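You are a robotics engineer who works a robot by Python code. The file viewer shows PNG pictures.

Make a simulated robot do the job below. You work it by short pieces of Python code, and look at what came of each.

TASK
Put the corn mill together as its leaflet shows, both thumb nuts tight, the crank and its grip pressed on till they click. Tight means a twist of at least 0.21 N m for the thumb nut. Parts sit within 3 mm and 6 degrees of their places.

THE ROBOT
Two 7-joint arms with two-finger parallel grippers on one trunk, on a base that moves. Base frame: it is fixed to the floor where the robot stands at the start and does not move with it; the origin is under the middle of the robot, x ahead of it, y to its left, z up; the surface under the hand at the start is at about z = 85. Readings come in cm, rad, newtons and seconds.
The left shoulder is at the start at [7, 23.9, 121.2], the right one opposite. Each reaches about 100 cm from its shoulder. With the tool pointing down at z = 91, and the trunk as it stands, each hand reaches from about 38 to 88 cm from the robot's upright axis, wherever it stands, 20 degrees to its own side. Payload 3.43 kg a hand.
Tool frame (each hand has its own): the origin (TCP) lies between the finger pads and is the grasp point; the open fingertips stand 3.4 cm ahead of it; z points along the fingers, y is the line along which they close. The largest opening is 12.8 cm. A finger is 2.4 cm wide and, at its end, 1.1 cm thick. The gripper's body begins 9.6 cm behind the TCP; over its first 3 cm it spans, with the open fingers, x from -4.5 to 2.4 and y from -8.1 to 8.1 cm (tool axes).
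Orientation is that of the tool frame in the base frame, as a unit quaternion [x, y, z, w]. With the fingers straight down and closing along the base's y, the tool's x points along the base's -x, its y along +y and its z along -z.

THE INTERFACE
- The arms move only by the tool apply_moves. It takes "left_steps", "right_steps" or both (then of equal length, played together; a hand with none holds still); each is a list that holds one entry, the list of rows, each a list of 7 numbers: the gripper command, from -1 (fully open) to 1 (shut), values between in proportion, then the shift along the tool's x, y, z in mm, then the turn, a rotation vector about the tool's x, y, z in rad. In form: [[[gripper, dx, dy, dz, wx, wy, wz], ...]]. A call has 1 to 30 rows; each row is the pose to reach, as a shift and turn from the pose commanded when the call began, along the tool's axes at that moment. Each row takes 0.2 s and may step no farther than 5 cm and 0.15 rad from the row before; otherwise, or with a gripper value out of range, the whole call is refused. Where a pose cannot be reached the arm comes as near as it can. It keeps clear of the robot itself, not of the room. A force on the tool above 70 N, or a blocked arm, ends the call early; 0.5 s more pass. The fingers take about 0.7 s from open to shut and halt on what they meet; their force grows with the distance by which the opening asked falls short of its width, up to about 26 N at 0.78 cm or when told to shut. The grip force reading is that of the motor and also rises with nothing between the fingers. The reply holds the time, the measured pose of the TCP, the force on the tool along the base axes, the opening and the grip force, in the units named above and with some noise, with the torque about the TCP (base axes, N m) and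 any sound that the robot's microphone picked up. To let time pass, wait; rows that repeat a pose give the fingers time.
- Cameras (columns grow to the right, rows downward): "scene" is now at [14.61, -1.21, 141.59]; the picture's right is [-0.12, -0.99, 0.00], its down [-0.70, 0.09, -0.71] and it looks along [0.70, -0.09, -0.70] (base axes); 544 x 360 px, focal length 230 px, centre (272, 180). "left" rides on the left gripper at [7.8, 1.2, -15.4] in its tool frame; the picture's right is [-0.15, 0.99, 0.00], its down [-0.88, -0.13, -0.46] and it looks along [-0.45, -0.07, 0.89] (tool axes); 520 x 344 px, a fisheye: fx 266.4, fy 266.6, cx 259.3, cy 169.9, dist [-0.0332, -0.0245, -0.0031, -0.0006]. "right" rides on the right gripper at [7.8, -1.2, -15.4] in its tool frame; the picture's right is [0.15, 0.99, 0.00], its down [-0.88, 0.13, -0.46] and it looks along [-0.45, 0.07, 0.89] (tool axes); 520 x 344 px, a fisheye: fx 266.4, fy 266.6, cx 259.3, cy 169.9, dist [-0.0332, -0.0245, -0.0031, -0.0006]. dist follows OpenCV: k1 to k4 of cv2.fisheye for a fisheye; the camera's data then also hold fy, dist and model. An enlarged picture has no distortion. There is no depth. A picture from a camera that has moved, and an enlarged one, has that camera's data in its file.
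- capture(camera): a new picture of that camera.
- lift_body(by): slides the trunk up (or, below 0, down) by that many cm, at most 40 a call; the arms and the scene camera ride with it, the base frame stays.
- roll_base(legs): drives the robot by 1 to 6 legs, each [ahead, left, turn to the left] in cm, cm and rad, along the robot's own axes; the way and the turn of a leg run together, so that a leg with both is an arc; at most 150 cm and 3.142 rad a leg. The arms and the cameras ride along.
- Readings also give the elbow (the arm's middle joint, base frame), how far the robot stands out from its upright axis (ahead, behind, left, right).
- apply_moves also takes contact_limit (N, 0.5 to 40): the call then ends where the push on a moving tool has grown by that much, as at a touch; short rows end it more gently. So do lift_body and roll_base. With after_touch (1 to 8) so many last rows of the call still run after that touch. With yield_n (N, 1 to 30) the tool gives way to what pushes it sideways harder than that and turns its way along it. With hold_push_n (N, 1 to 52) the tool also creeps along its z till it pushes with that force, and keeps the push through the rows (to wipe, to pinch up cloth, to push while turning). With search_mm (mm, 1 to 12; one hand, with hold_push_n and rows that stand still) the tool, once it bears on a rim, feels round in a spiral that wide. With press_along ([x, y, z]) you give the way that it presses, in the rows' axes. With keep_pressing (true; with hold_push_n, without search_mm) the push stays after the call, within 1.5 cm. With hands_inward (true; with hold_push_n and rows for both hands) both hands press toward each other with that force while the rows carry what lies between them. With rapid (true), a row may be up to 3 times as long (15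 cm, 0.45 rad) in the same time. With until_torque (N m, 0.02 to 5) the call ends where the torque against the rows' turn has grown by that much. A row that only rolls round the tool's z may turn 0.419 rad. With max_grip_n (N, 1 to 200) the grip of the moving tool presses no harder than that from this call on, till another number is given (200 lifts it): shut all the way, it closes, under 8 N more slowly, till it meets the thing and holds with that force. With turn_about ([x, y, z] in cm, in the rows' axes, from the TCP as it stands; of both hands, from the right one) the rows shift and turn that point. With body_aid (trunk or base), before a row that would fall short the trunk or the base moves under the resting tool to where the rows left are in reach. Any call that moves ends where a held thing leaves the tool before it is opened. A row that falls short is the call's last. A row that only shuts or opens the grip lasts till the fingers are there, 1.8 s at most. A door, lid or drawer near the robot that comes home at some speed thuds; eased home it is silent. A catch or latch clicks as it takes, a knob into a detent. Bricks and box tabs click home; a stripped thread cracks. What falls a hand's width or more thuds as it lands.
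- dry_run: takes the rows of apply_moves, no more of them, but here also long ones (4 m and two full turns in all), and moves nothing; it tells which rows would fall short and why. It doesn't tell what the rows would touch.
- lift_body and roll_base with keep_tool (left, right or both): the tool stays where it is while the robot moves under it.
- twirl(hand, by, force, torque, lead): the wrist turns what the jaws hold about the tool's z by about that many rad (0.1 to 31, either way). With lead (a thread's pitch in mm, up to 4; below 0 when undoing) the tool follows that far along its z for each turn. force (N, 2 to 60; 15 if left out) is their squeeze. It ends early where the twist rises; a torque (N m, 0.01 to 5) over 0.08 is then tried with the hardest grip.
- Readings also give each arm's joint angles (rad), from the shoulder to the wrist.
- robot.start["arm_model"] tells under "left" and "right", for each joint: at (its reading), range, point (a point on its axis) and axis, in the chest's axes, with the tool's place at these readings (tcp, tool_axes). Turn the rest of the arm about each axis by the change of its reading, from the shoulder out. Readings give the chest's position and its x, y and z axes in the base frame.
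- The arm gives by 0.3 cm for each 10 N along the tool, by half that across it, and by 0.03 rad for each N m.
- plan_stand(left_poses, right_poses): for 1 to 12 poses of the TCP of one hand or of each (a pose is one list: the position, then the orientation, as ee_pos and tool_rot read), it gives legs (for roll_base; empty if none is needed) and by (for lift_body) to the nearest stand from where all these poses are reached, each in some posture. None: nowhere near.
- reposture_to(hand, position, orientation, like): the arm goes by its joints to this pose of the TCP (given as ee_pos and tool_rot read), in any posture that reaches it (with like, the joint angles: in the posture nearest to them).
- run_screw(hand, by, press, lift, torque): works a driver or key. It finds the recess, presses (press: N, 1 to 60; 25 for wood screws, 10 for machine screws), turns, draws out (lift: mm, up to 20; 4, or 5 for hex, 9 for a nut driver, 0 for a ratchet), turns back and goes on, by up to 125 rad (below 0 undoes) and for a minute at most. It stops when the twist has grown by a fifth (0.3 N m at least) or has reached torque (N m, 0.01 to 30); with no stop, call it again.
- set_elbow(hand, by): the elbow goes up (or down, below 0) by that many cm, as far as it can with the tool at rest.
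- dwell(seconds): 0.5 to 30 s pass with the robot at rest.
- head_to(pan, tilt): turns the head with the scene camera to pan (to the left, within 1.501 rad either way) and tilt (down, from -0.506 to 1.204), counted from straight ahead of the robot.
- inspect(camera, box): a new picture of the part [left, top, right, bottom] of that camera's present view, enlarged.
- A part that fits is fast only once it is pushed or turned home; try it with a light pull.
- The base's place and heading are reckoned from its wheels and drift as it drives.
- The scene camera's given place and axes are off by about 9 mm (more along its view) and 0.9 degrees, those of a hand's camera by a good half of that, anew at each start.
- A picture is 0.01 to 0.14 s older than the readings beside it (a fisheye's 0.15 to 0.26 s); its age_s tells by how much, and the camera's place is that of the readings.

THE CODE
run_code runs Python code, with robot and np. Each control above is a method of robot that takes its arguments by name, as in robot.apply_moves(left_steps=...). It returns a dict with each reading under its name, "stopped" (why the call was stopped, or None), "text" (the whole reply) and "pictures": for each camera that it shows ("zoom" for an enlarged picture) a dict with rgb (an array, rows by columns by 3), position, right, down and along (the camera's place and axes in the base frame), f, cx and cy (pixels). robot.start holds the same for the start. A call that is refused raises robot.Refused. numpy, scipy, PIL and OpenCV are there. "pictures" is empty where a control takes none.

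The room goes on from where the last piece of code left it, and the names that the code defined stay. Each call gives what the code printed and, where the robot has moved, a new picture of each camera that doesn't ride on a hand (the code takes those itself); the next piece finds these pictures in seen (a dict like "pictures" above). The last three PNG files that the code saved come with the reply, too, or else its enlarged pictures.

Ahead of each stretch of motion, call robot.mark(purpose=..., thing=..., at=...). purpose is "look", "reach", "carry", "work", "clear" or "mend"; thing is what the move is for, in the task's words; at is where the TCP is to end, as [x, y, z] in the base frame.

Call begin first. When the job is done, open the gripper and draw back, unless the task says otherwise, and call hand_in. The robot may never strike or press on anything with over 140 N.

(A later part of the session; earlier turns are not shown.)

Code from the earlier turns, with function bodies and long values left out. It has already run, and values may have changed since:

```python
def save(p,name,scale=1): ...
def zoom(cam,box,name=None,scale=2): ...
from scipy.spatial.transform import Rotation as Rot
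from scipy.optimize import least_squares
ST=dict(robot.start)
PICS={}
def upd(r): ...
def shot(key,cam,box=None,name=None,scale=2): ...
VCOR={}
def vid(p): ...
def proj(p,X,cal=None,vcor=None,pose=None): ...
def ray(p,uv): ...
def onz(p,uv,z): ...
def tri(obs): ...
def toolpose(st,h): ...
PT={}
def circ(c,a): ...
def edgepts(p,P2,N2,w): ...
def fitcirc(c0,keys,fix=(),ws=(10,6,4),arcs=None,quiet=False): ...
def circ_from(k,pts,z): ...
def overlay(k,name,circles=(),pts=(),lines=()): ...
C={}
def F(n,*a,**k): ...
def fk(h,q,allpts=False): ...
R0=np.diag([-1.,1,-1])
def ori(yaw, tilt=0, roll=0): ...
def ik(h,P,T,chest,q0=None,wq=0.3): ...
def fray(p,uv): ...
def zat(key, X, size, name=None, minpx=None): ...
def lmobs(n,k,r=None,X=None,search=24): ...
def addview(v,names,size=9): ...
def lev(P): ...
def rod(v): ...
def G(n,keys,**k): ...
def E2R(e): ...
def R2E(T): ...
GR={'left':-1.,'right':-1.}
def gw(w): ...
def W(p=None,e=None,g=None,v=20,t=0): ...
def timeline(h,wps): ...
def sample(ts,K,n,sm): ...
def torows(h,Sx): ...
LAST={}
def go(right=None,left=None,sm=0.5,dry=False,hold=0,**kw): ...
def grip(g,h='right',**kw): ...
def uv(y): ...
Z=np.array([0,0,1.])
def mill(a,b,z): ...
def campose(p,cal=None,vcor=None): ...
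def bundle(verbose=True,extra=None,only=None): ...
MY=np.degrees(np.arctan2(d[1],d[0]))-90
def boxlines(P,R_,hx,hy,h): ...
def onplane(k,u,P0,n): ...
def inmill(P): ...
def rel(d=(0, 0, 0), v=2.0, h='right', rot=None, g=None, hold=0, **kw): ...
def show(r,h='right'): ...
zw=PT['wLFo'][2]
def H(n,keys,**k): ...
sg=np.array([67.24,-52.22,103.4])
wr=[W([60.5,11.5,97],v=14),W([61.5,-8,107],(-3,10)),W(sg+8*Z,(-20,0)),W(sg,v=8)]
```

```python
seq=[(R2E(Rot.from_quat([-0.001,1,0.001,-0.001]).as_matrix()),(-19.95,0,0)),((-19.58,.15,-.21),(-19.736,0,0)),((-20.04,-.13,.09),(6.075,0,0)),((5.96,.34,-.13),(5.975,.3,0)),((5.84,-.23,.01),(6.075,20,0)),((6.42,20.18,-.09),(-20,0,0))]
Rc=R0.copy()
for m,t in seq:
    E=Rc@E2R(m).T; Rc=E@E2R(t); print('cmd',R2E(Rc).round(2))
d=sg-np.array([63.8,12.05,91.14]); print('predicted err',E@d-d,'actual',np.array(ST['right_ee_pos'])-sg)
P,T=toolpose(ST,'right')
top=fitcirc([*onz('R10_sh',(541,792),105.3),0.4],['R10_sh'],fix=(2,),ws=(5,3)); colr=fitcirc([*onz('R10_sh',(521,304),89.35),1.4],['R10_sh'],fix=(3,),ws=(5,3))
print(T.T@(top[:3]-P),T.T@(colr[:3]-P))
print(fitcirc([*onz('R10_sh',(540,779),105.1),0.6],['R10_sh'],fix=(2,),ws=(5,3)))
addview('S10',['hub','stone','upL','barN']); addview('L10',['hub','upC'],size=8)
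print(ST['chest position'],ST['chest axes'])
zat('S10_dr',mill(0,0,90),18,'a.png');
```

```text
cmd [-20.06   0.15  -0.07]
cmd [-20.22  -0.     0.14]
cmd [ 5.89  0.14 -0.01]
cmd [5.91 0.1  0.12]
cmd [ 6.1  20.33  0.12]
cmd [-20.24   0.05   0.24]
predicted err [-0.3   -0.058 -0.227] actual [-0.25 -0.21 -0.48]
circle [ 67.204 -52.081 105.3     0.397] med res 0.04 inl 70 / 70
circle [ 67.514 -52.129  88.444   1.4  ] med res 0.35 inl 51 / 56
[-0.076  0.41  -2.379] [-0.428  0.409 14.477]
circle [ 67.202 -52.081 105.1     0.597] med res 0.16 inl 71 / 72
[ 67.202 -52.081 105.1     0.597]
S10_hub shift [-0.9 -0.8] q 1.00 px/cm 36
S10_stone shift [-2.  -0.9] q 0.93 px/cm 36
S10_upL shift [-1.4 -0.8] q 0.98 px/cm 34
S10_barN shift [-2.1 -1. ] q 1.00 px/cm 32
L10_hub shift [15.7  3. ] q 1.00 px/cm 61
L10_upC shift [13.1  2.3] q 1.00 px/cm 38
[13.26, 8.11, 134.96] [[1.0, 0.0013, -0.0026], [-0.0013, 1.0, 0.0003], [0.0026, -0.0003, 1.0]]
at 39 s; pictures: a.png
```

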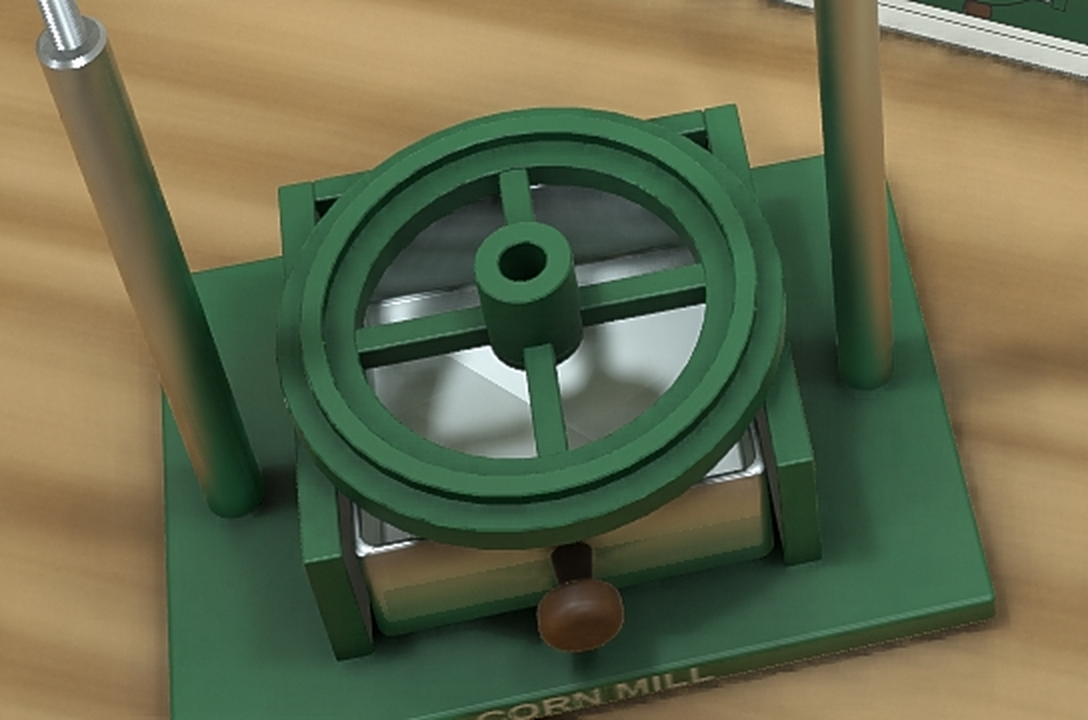

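```python
CMD={'P':toolpose(ST,'right')[0],'R':Rc}
def send(Sx,hold=0,dry=False,quiet=False,**kw):
    # Sx: list of (P,R,g) in the base frame
    P,T=CMD['P'],CMD['R']
    rows=[[float(np.clip(g,-1,1)),*map(float,T.T@(p-P)*10),*map(float,Rot.from_matrix(T.T@R_).as_rotvec())] for p,R_,g in Sx]
    rows+=[rows[-1]]*hold
    assert len(rows)<=30,('too many rows',len(rows))
    if dry: print(len(rows),'rows:',robot.dry_run(right_steps=[rows])['text']); return
    r=upd(robot.apply_moves(right_steps=[rows],**kw)); GR['right']=Sx[-1][2]
    Pm,Tm=toolpose(ST,'right')
    if r['stopped'] or any(k in kw for k in('hold_push_n','yield_n')):
        i=int(np.argmin([np.linalg.norm(s[0]-Pm) for s in Sx])); CMD['P']=Pm; CMD['R']=Sx[i][1]
        if Rot.from_matrix(Tm.T@CMD['R']).magnitude()>0.015: CMD['R']=Tm
    else:
        e=Pm-Sx[-1][0]; CMD['P']=Sx[-1][0]+0.4*e; CMD['R']=Sx[-1][1]
        if not quiet: print('   err',e)
    show(r); print('   mill',inmill(Pm)); return r
def go(wps,sm=0.5,**kw):
    cur=np.r_[CMD['P'],R2E(CMD['R']),GR['right']]; K=[cur]; ts=[0.]
    for w in wps:
        n=cur.copy()
        if w['p'] is not None: n[:3]=w['p']
        if w['e'] is not None: n[3:6]=(list(w['e'])+[0])[:3]
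        if w['g'] is not None: n[6]=w['g']
        ang=Rot.from_matrix(E2R(n[3:6])@E2R(cur[3:6]).T).magnitude()
        ts.append(ts[-1]+max(np.linalg.norm(n[:3]-cur[:3])/w['v'],ang/0.7,w['t'],0.02)); K.append(n); cur=n
    ts=np.array(ts); K=np.array(K); n=int(np.ceil((ts[-1]+sm)/0.2-1e-6))
    Sx=sample(ts,K,n,sm); LAST['right']=Sx
    return send([(s[:3],E2R(s[3:6]),s[6]) for s in Sx],**kw)
def rel(d=(0,0,0),v=2.0,rot=None,g=None,**kw):
    d=np.array(d,float); rv=np.zeros(3) if rot is None else np.radians(rot)
    n=max(1,int(np.ceil(max(np.linalg.norm(d)/v/0.2,np.linalg.norm(rv)/0.13)-1e-6)))
    return send([(CMD['P']+d*i/n,rod(rv*i/n)@CMD['R'],GR['right'] if g is None else g) for i in range(1,n+1)],**kw)
def grip(g,**kw): return rel(g=g,quiet=True,**kw)
rel(T@[-0.1,0.41,0],v=1.2,g=gw(3))
r=grip(1.0); Pg,Tg=toolpose(ST,'right')
if 0.9<r['right_gripper_width']<1.5:
    zs=Pg[2]+(94.6-85.72)   # TCP height at which the shaft's foot is level with the hub's top
    robot.mark(purpose='carry',thing='shaft',at=list(map(float,mill(0,0,zs-3.1))))
    go([W(CMD['P']+5.5*Z,v=8),W([66.5,-46,zs+2],(-15,0)),W(mill(-7.5,-9,zs+2.5),(MY,0)),W(mill(-2.5,-1,zs+2),v=12),W(mill(0,0,zs+0.7),v=6)])
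    zat('L11_sh',mill(0,0,96),7,'a.png',minpx=35); zat('S11_sh',mill(0,0,96),8,'b.png'); zat('R11_sh',mill(0,0,96),7,'c.png',minpx=35)
```

```text
err [-0.034 -0.021 -0.001]
t 40.4 stopped: None
right [ 67.19 -52.1  102.92] ypr [-19.92  -0.15   0.21] F [-0.9, -0.4, -0.2] T [0.03, -0.03, 0.0] w 3.04 0.0 q [ 1.34  1.31 -1.5   1.53 -1.62  1.42 -2.57]
   mill [-11.655 -64.141 102.92 ]
t 41.0 stopped: None
right [ 67.26 -52.   102.95] ypr [-19.92  -0.34  -0.06] F [-0.5, -1.3, 0.3] T [-0.08, 0.04, -0.01] w 1.15 26.1 q [ 1.34  1.31 -1.5   1.53 -1.62  1.42 -2.56]
{'right_mean force': [-0.15, -0.19, 0.13]}
   mill [-11.574 -64.049 102.95 ]
   err [-0.241  0.106  0.16 ]
t 47.5 stopped: None
right [ 71.75  13.02 112.69] ypr [ 6.19 -0.23  0.01] F [-0.1, 0.8, -2.0] T [-0.02, -0.02, 0.03] w 1.15 25.7 q [ 1.53  0.17 -1.47  1.57 -1.61  1.66 -1.85]
   mill [ -0.228   0.131 112.69 ]
at 47 s; pictures: scene, a.png, b.png, c.png
```

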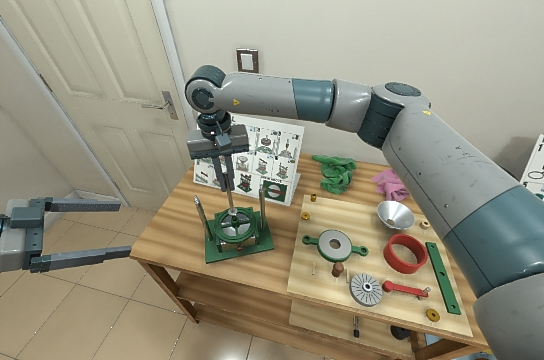

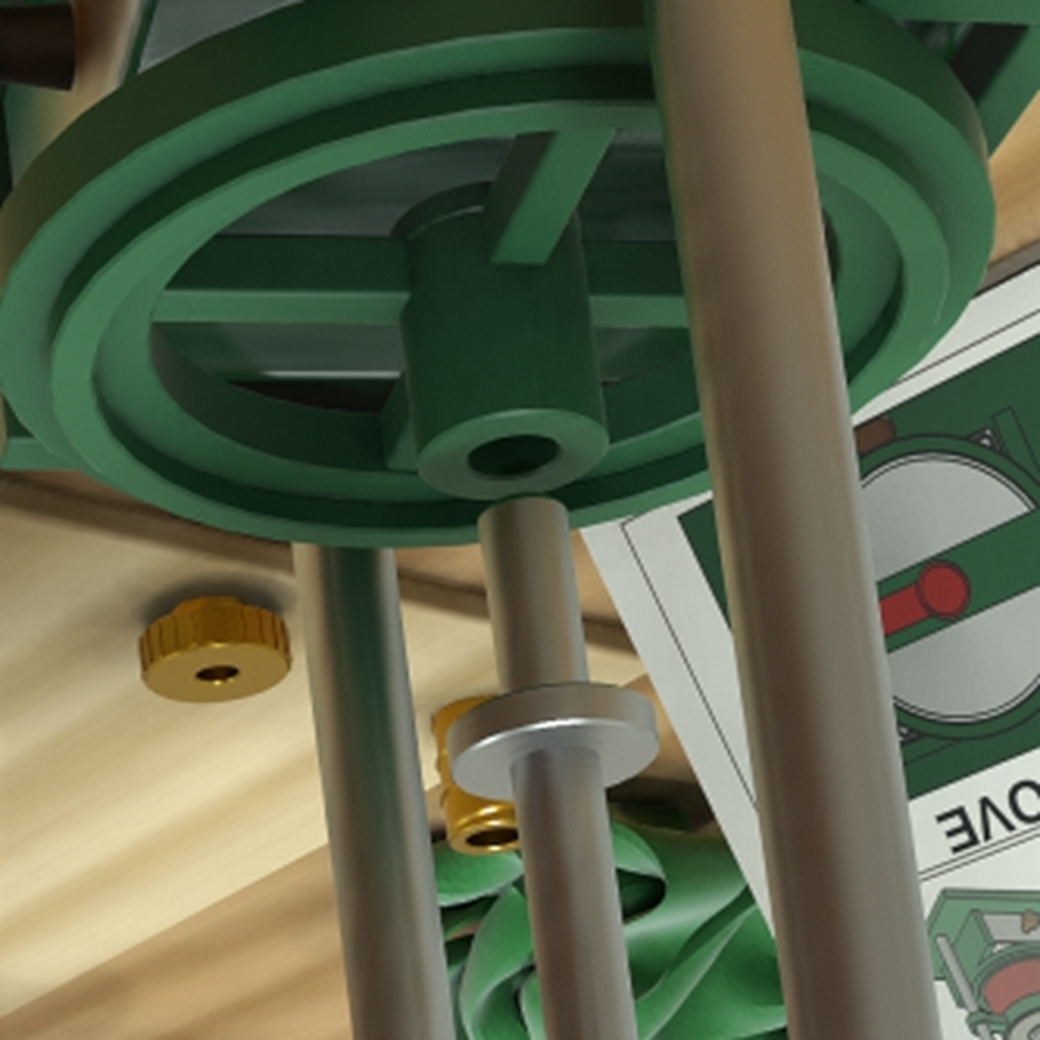

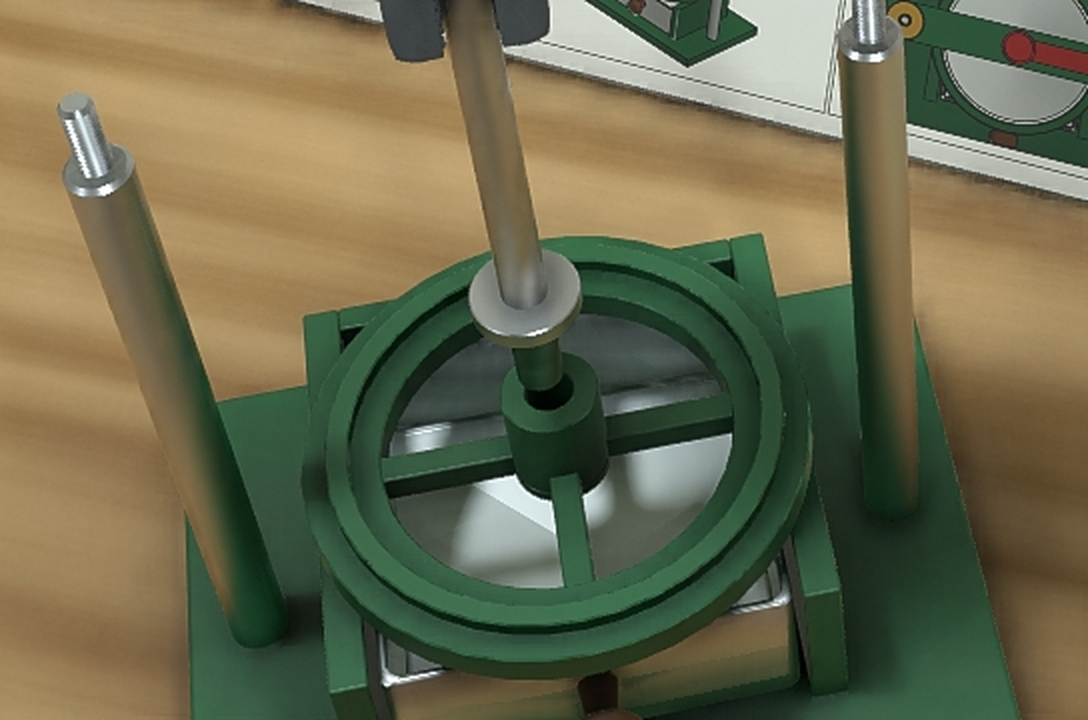

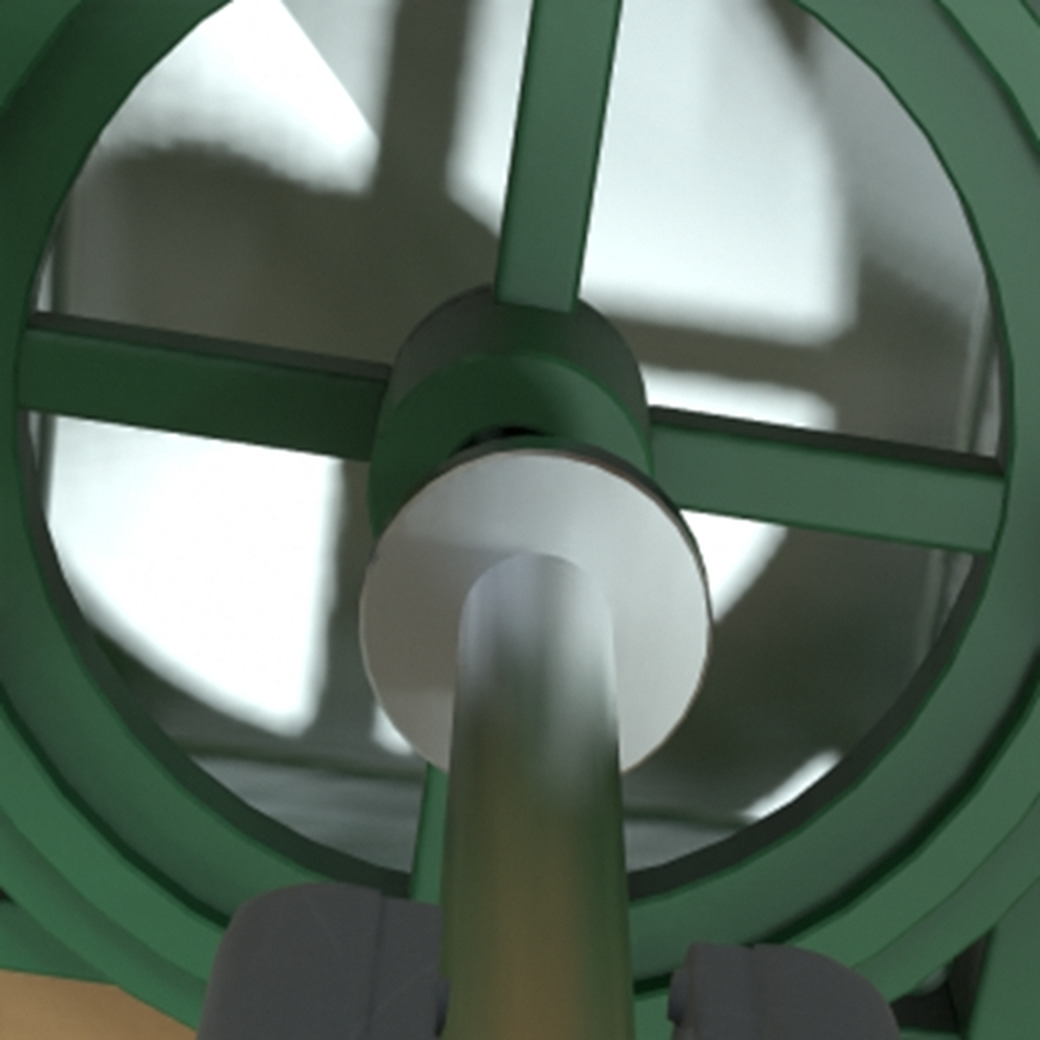

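```python
def register(v,obs):
    # obs: [(key, X, uv)]; small shift and turn of this view so that known points fit
    def f(x): return np.r_[np.concatenate([(proj(PICS[k],X,None,{v:x})-u)/1.0 for k,X,u in obs]),x[:3]/0.1,x[3:]/0.002]
    s=least_squares(f,np.zeros(6)); VCOR[v]=s.x; print(v,'reg',s.x[:3],np.degrees(s.x[3:]),'res',s.fun[:-6].round(1))
uL,q=lmobs('hub','L11_sh'); print(uL,q)
register('L11',[('L11_sh',PT['hub'],uL),('L11_sh',PT['nutL'],(216,673))])
register('S11',[('S11_sh',PT['hub'],(548.5,390.5)),('S11_sh',PT['postL'],(76,104))])
foot=tri([('L11_sh',(522.5,517)),('S11_sh',(541,371))]); print(foot-PT['hub'])
cc=fitcirc([*tri([('L11_sh',(556,755)),('S11_sh',(525,292))]),1.4],['L11_sh','S11_sh'],fix=(3,),ws=(4,3)); print(cc[:3]-PT['hub'])
```

```text
[513.57  455.135] 1.0
L11 reg [-0.117 -0.027 -0.092] [0.001 0.036 0.039] res [-0.6 -0.3  0.6  0.2]
S11 reg [-0.045  0.02   0.04 ] [-0.057  0.013  0.026] res [ 0.8  0.  -0.7 -0. ]
[-0.035  0.111  0.939]
circle [71.956 13.044 98.926  1.4  ] med res 0.43 inl 118 / 126
[-0.042  0.129  4.36 ]
at 47 s; pictures: none, as the robot has not moved
```

```python
P0=CMD['P'].copy(); z0=ST['right_ee_pos'][2]
r=go([W(P0+[0.04,-0.11,-0.4],v=1.2),W(P0+[0.04,-0.11,-4.2],v=2)],sm=0.2,contact_limit=6); print('sank',z0-r['right_ee_pos'][2])
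zat('L12_sh',mill(0,0,96),7,'a.png',minpx=35);
```

```text
t 50.8 stopped: stopped in row 13 (right hand): the force on the tool changed by as much as was asked; the commanded pose now lies on the row's line, as far along as the tool got
right [ 71.91  12.97 108.87] ypr [ 6.19 -0.23  0.01] F [0.8, -0.5, -0.1] T [-0.01, 0.0, -0.03] w 1.15 25.6 q [ 1.48  0.17 -1.51  1.57 -1.66  1.62 -1.85]
   mill [ -0.075   0.064 108.87 ]
sank 3.819999999999993
at 51 s; pictures: scene, a.png
```

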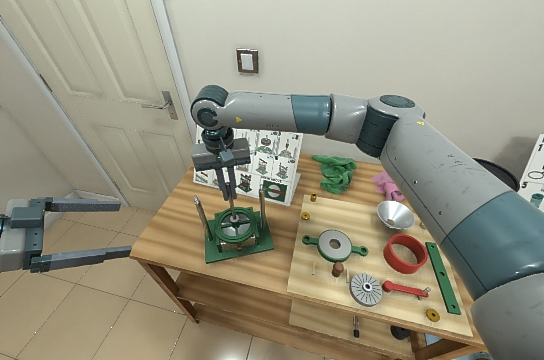

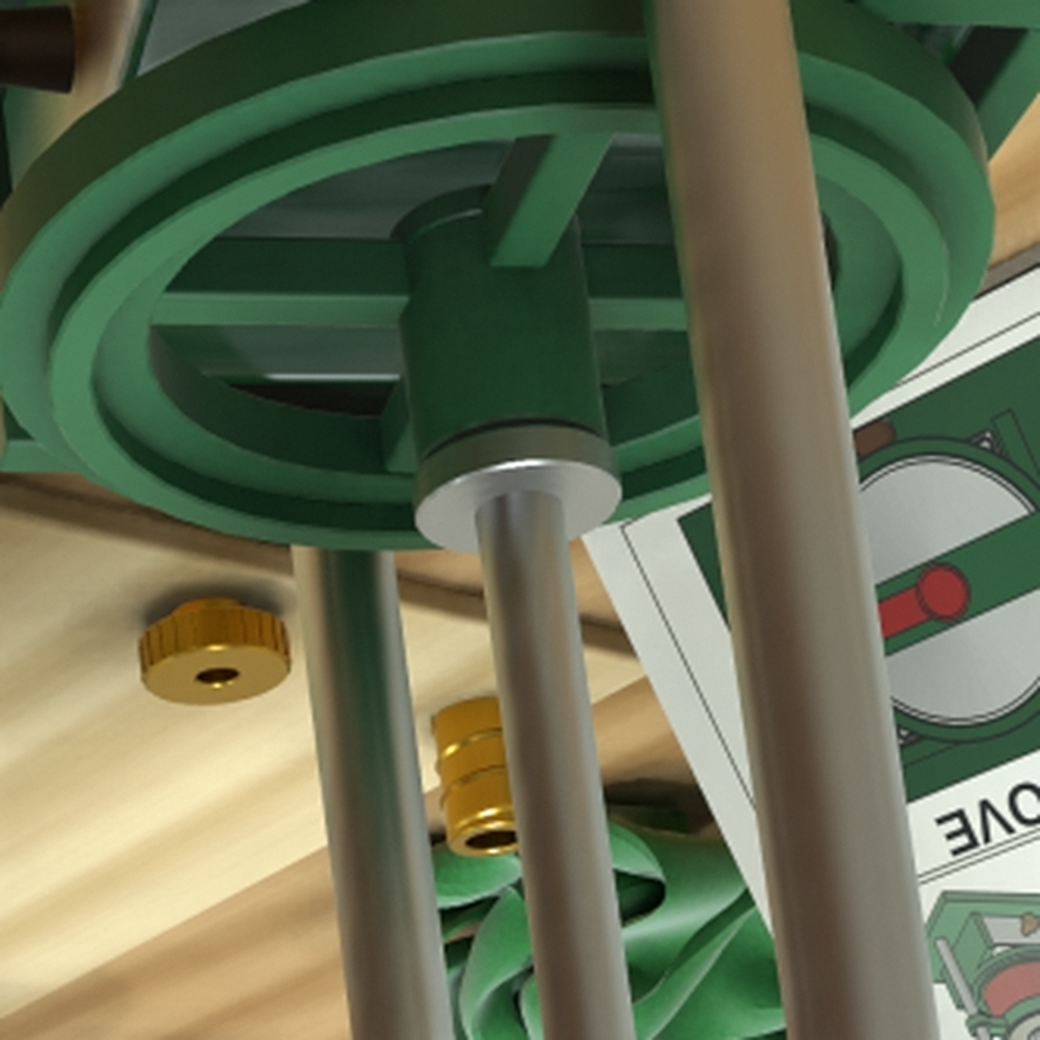

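```python
Tk=ori(35,-20); sp=np.r_[PT['stone'][:2],87.2]-2.6*Tk[:,2]
robot.mark(purpose='clear',thing='shaft',at=list(map(float,mill(-6,0,109.5))))
grip(gw(5))
robot.mark(purpose='reach',thing='lower stone',at=list(map(float,sp)))
wr=[W(mill(-6,-0.5,109.5),v=12),W(sp+8*Z+[1,3,0],(35,-20),gw(9.8)),W(sp+2.8*Z,v=10)]
go(wr,dry=True); go(wr)
zat('R13_st',PT['stone'],14,'a.png'); zat('L13_top',mill(0,0,109),9,'b.png'); zat('S13_top',mill(0,0,104),12,'c.png')
u,q=lmobs('stone','R13_st',search=40); print(u,q,onz('R13_st',u,PT['stone'][2]),PT['stone'])
c=fitcirc([*onz('R13_st',u,PT['stone'][2])[:2],87.85,4.18],['R13_st'],fix=(3,),ws=(10,5,3))
```

```text
t 51.5 stopped: None
right [ 71.9   12.93 108.87] ypr [ 6.19 -0.35 -0.1 ] F [-0.7, -0.2, 0.3] T [-0.05, 0.02, 0.02] w 5.04 0.0 q [ 1.48  0.17 -1.51  1.57 -1.66  1.62 -1.86]
{'right_mean force': [-0.23, -0.29, -0.09]}
   mill [ -0.089   0.025 108.87 ]
18 rows: every row is in reach
   err [-0.041 -0.109 -0.053]
t 55.8 stopped: None
right [ 49.64 -22.34  92.39] ypr [ 35.   -20.04   0.04] F [0.0, -0.4, -0.1] T [-0.01, 0.01, 0.0] w 9.78 0.0 q [ 1.2   0.94 -1.74  2.2  -1.81  1.6  -2.44]
   mill [-25.956 -32.691  92.39 ]
[529.383 541.45 ] 0.8666666666666667 [ 48.942 -22.61   89.127] [ 48.953 -22.741  89.127]
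circle [ 48.928 -22.583  87.719   4.18 ] med res 0.51 inl 57 / 71
at 56 s; pictures: scene, a.png, b.png, c.png
```

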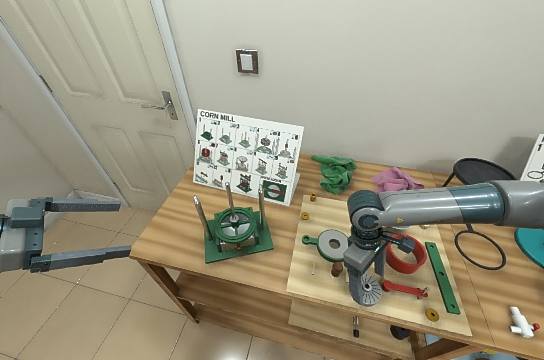

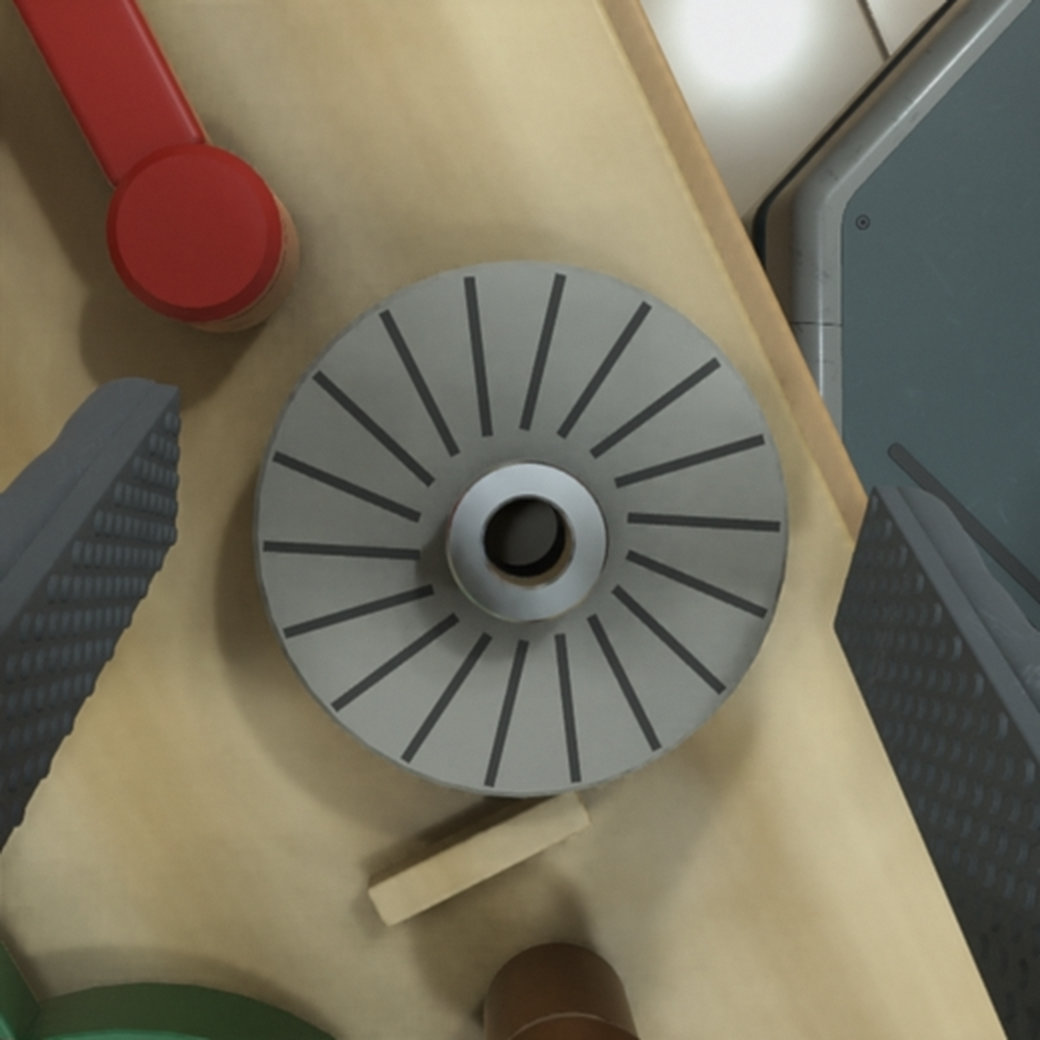

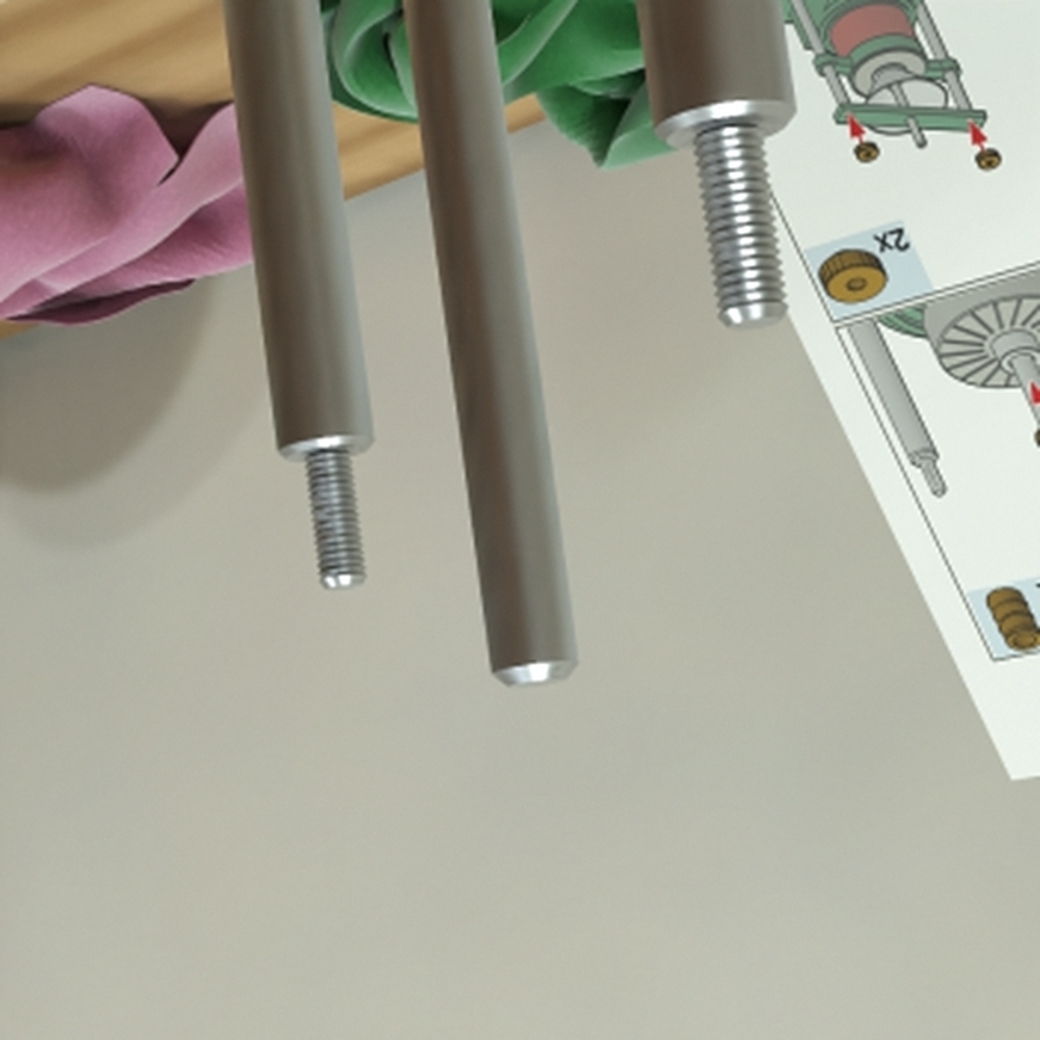

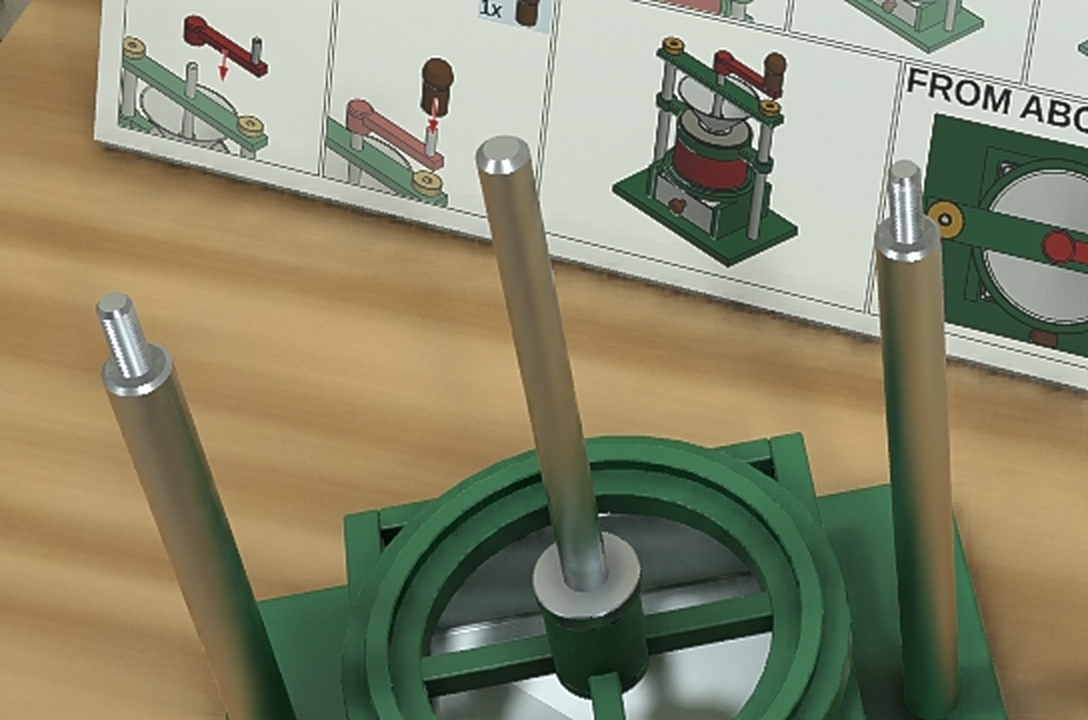

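```python
register('L13',[('L13_top',PT['postL'],(754,320)),('L13_top',PT['postR'],(344,585))])
register('S13',[('S13_top',PT['postL'],(113,303)),('S13_top',PT['postR'],(904,169))])
STOP=tri([('L13_top',(536,682)),('S13_top',(502,150))]); print('shaft top',STOP,inmill(STOP))
def to(Pt): return CMD['P']+(np.array(Pt)-np.array(ST['right_ee_pos']))   # command that brings the measured TCP to Pt
sp=np.r_[48.935,-22.6,87.17]-2.6*Tk[:,2]
go([W(to(sp),v=6)],sm=0.3)
r=grip(1.0); Pg,Tg=toolpose(ST,'right')
HELD=dict(p=Tg.T@(np.array([48.935,-22.6,85.72])-Pg)); print(HELD)
zat('R14_st',[48.935,-22.6,88],11)
if 8.0<r['right_gripper_width']<8.7:
    T2=ori(MY,-20); Pt=STOP+0.7*Z-T2@HELD['p']
    robot.mark(purpose='carry',thing='lower stone',at=list(map(float,mill(0,0,95.25)-T2@HELD['p'])))
    go([W(CMD['P']+6*Z,v=10),W(Pt-11*uv(MY)-6*uv(MY+90)+1.5*Z,(MY+3,-20)),W(Pt-1*uv(MY)+1.5*Z,(MY,-20),v=14),W(Pt,v=5)])
    zat('L15_st',STOP+1*Z,11,'a.png'); zat('R15_st',STOP+3*Z,11,'b.png'); zat('S15_st',STOP,10,'c.png')
```

```text
L13 reg [-0.014  0.044 -0.031] [-0.044  0.008 -0.073] res [ 0.2 -0.3 -0.3  0.3]
S13 reg [-0.024 -0.011 -0.008] [ 0.001  0.035 -0.021] res [-0.1 -0.1  0.1  0.1]
shaft top [ 71.951  12.885 111.196] [ -0.043  -0.025 111.196]
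   err [ 0.022 -0.016  0.145]
t 57.0 stopped: None
right [ 49.71 -22.04  89.79] ypr [ 35.   -20.04   0.04] F [-0.5, -0.4, -0.1] T [-0.02, 0.0, 0.03] w 9.78 0.1 q [ 1.15  0.92 -1.76  2.15 -1.86  1.56 -2.45]
   mill [-25.855 -32.4    89.79 ]
t 58.0 stopped: None
right [ 49.9  -21.98  89.61] ypr [ 34.99 -20.18  -0.04] F [1.6, -1.2, 1.8] T [0.1, 0.09, -0.01] w 8.23 26.0 q [ 1.15  0.92 -1.76  2.15 -1.86  1.57 -2.45]
{'right_mean force': [-0.21, -1.02, 0.9]}
   mill [-25.66 -32.36  89.61]
{'p': array([-0.266,  0.048,  4.047])}
   err [-0.064 -0.067  0.111]
t 63.3 stopped: None
right [ 73.02  12.89 115.9 ] ypr [  6.28 -19.97  -0.06] F [0.0, -1.2, -4.1] T [0.02, -0.02, 0.03] w 8.23 26.1 q [ 1.61  0.06 -1.54  1.17 -1.25  1.8  -2.1 ]
   mill [  1.021  -0.133 115.9  ]
at 63 s; pictures: scene, a.png, b.png, c.png
```

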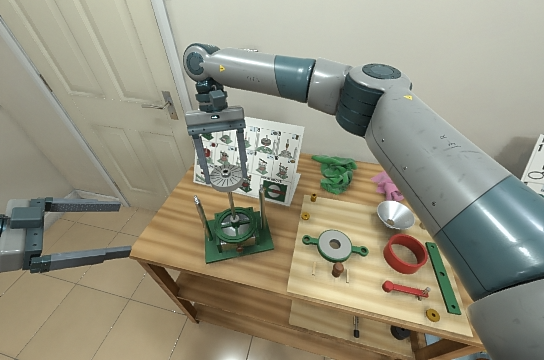

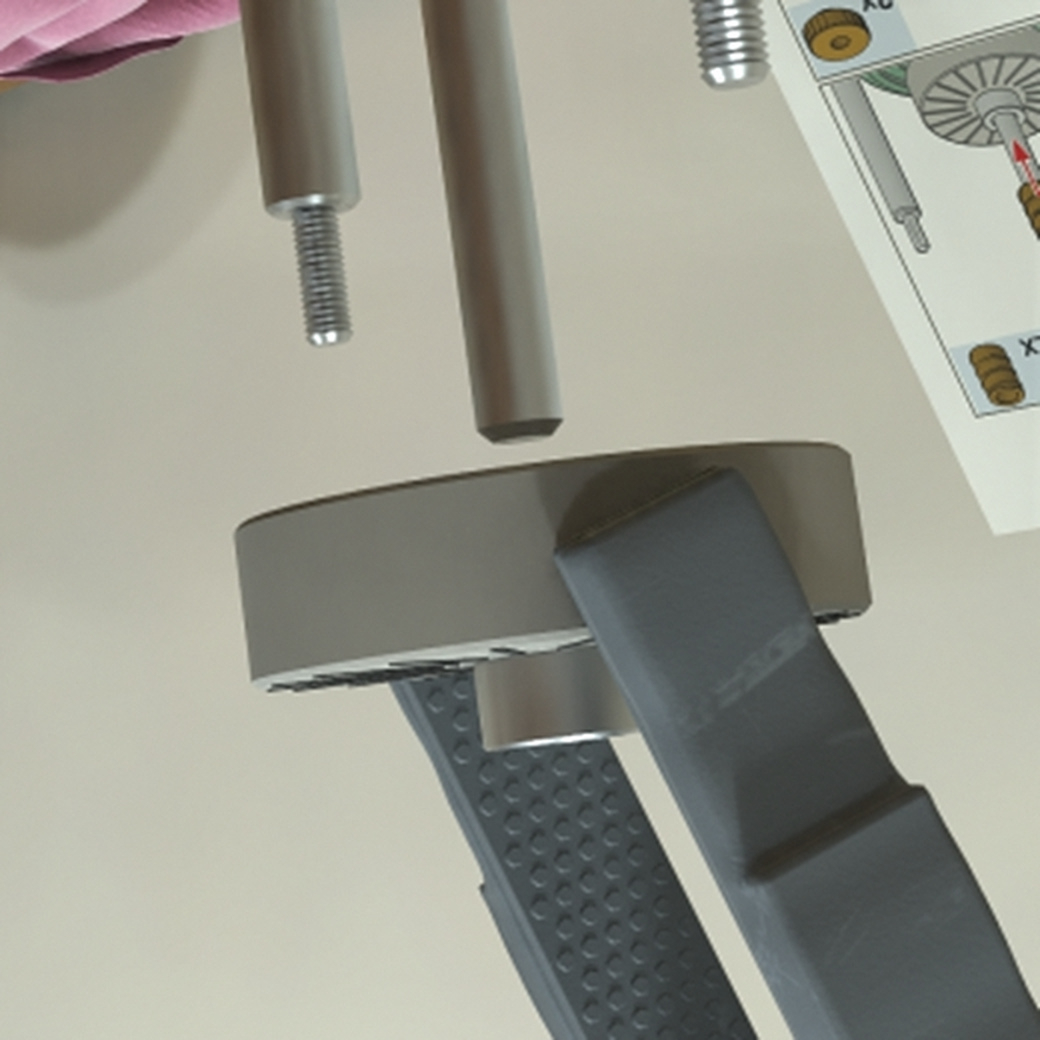

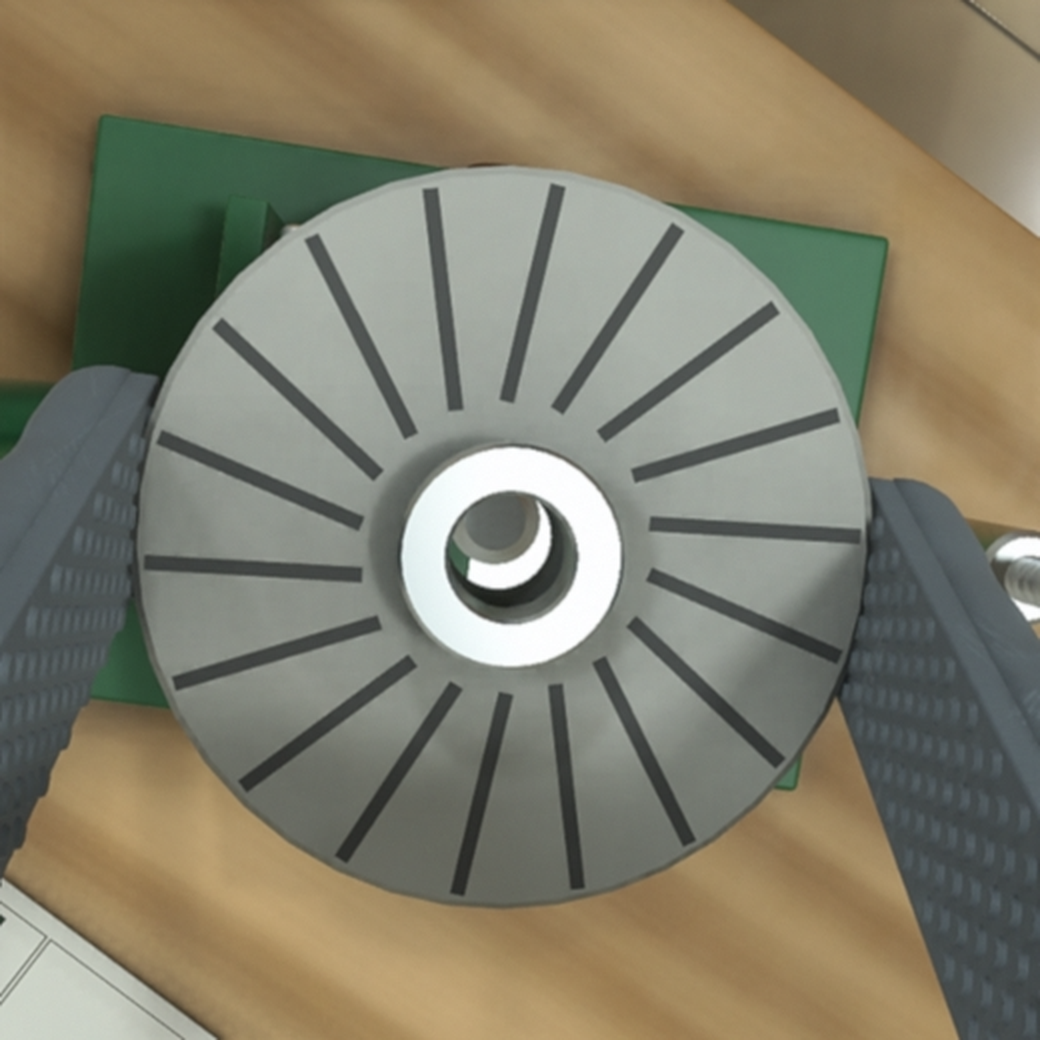

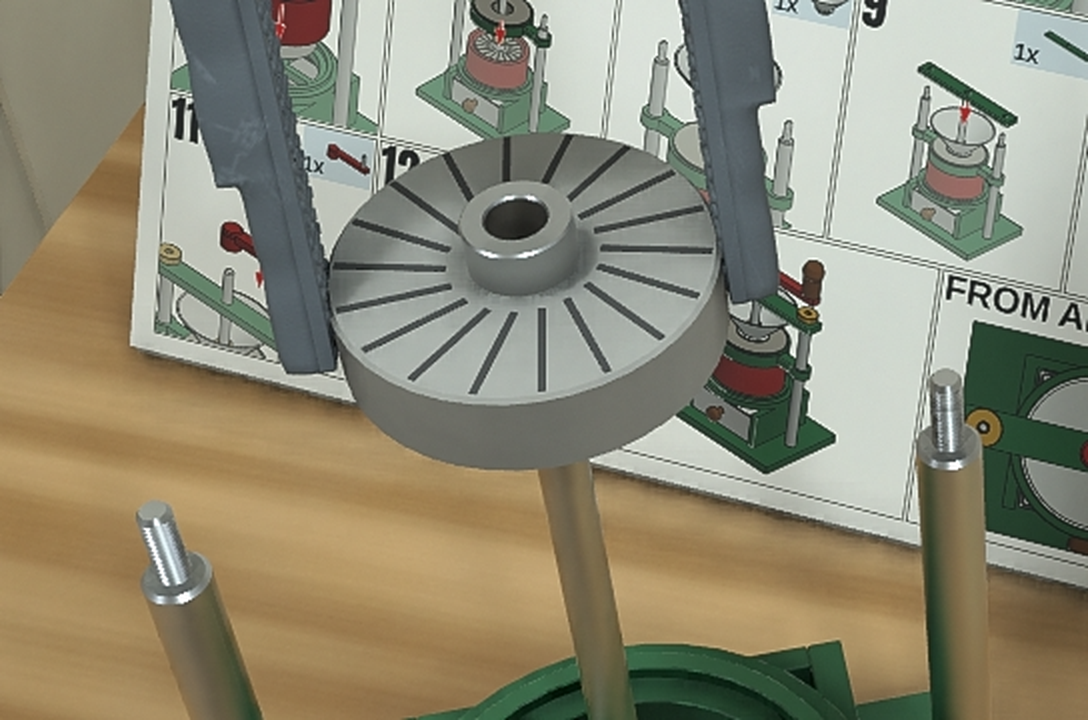

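```python
st_=onz('R15_st',(498,517),STOP[2]); bb=onz('R15_st',(500,537),STOP[2]+0.72); bt=onz('R15_st',(511.5,556.5),STOP[2]+4.12)
print(st_,bb-st_,bt-st_)
n=np.r_[(STOP-campose(PICS['L15_st'])[0])[:2],0]; n/=np.linalg.norm(n); lat=np.cross(Z,n)
s0=onplane('L15_st',(521,438),STOP,n); b0=onplane('L15_st',(542,488),STOP,n); t0=onplane('L15_st',(562,645),STOP,n); print(lat,(b0-s0)@lat,(t0-s0)@lat,(b0-s0)[2],(bb-st_)@lat)
d=-(bb-st_)*[1,1,0]
P0=CMD['P'].copy(); z0=ST['right_ee_pos'][2]
r=go([W(P0+d-0.25*Z,v=1.0),W(P0+d-4.5*Z,v=2.2)],sm=0.2,contact_limit=6); print('sank',z0-r['right_ee_pos'][2])
zat('L16_st',STOP-2*Z,11,'a.png'); zat('R16_st',STOP-1*Z,11,'b.png');
```

```text
[ 71.973  12.768 111.196] [0.203 0.047 0.72 ] [0.164 0.013 4.12 ]
[ 0.91   0.415 -0.   ] 0.1922628595139686 0.17782778721688894 0.7124956594327045 0.20389107146467086
   err [-0.065  0.087  0.046]
t 66.3 stopped: None
right [ 72.79  12.97 111.38] ypr [  6.4  -20.08  -0.03] F [-0.6, 1.4, -3.7] T [0.02, -0.06, 0.0] w 8.23 25.8 q [ 1.55  0.06 -1.57  1.19 -1.29  1.74 -2.11]
   mill [  0.801  -0.029 111.38 ]
sank 4.52000000000001
at 66 s; pictures: scene, a.png, b.png
```

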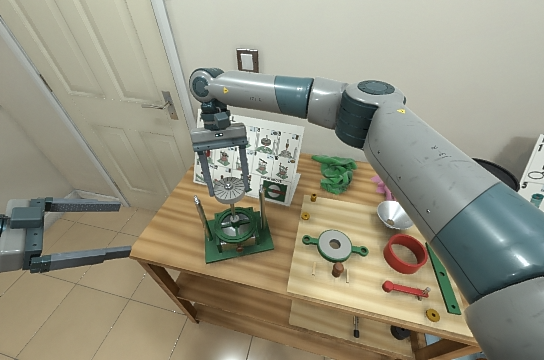

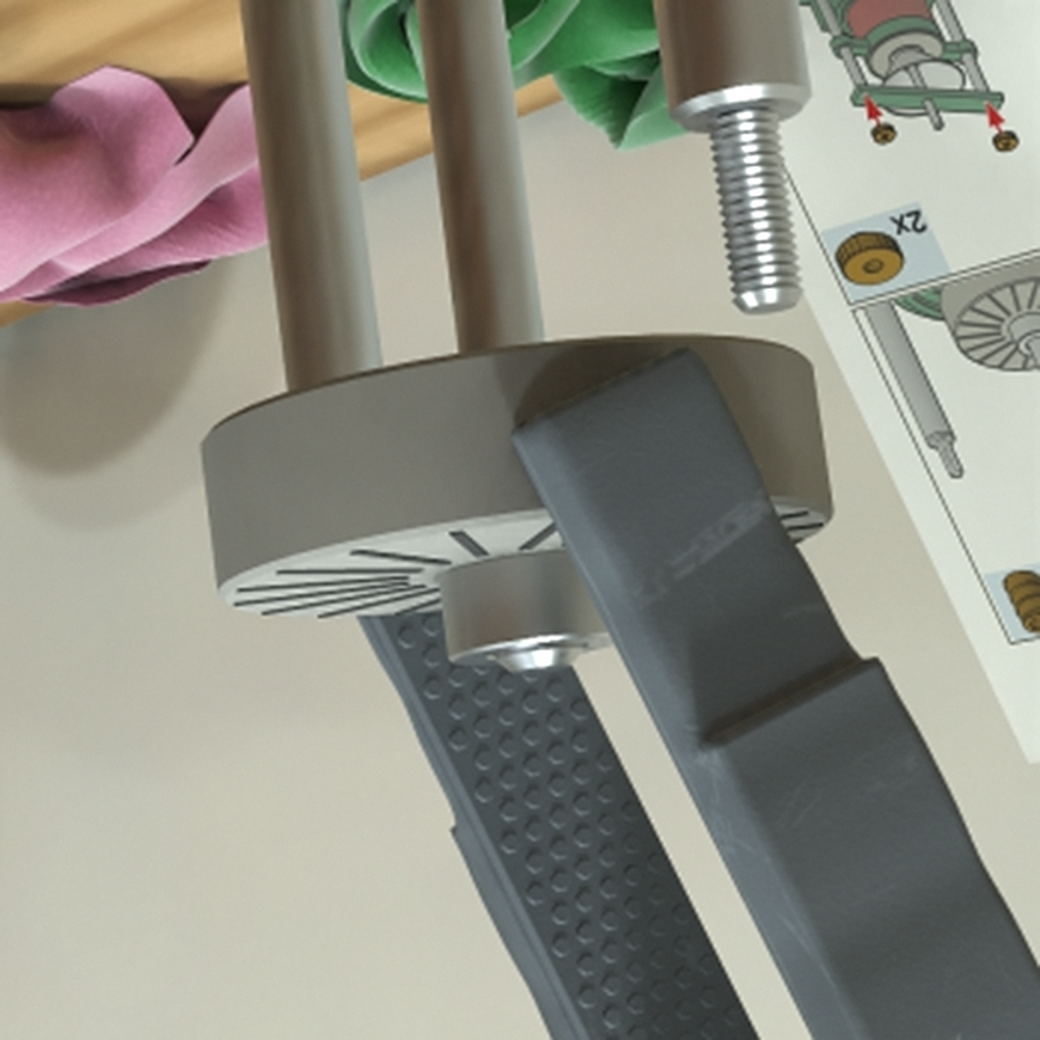

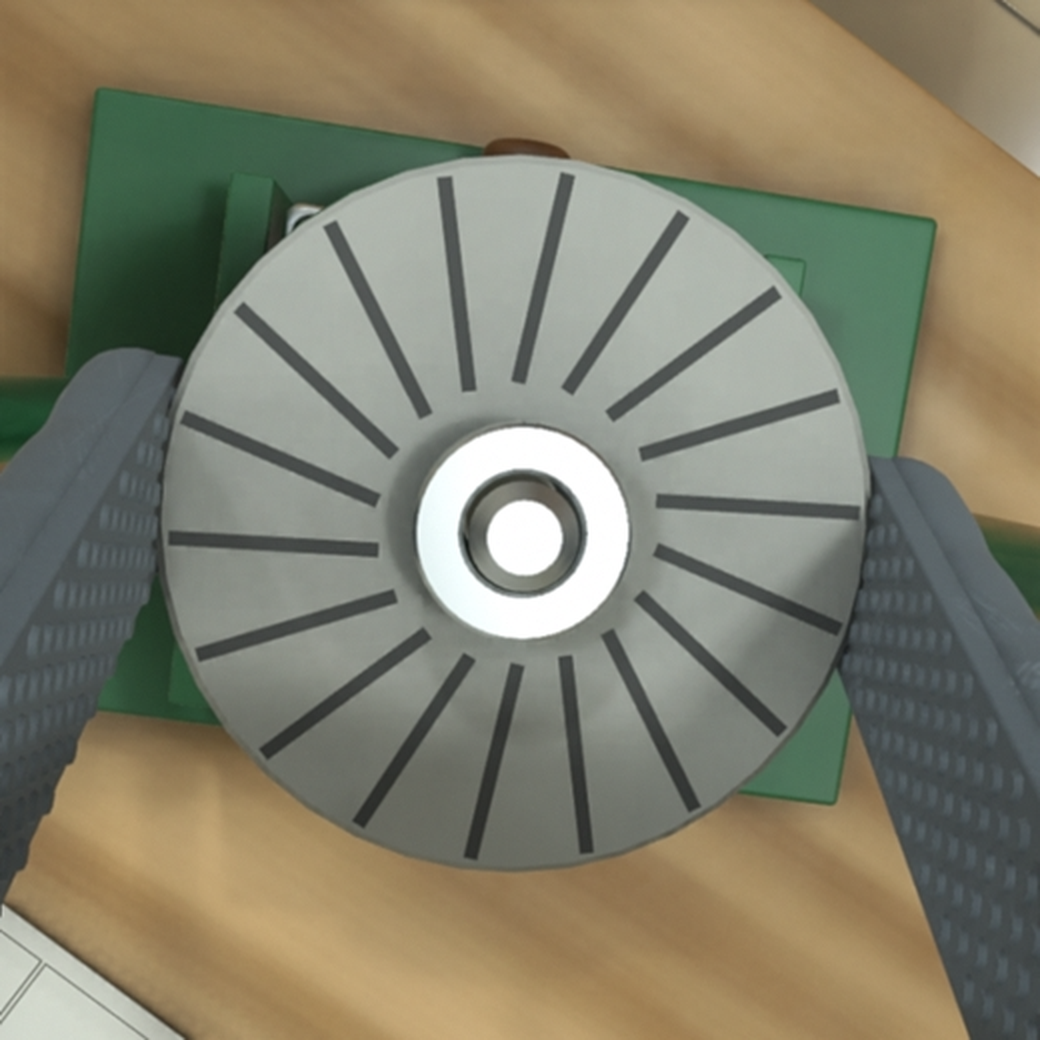

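```python
z0=ST['right_ee_pos'][2]
r=rel([0.03,0.03,-12.6],v=2.5,contact_limit=7); print('sank',z0-r['right_ee_pos'][2])
zat('L17_st',mill(0,0,103),22,'a.png');
```

```text
t 72.3 stopped: stopped in row 26 (right hand): the force on the tool changed by as much as was asked; the commanded pose now lies on the row's line, as far along as the tool got
right [72.91 12.87 99.16] ypr [  6.28 -20.08  -0.05] F [-0.3, 0.2, -2.2] T [0.04, -0.04, -0.02] w 8.23 26.6 q [ 1.4   0.04 -1.66  1.1  -1.4   1.61 -2.18]
   mill [ 0.909 -0.141 99.16 ]
sank 12.219999999999999
at 72 s; pictures: scene, a.png
```

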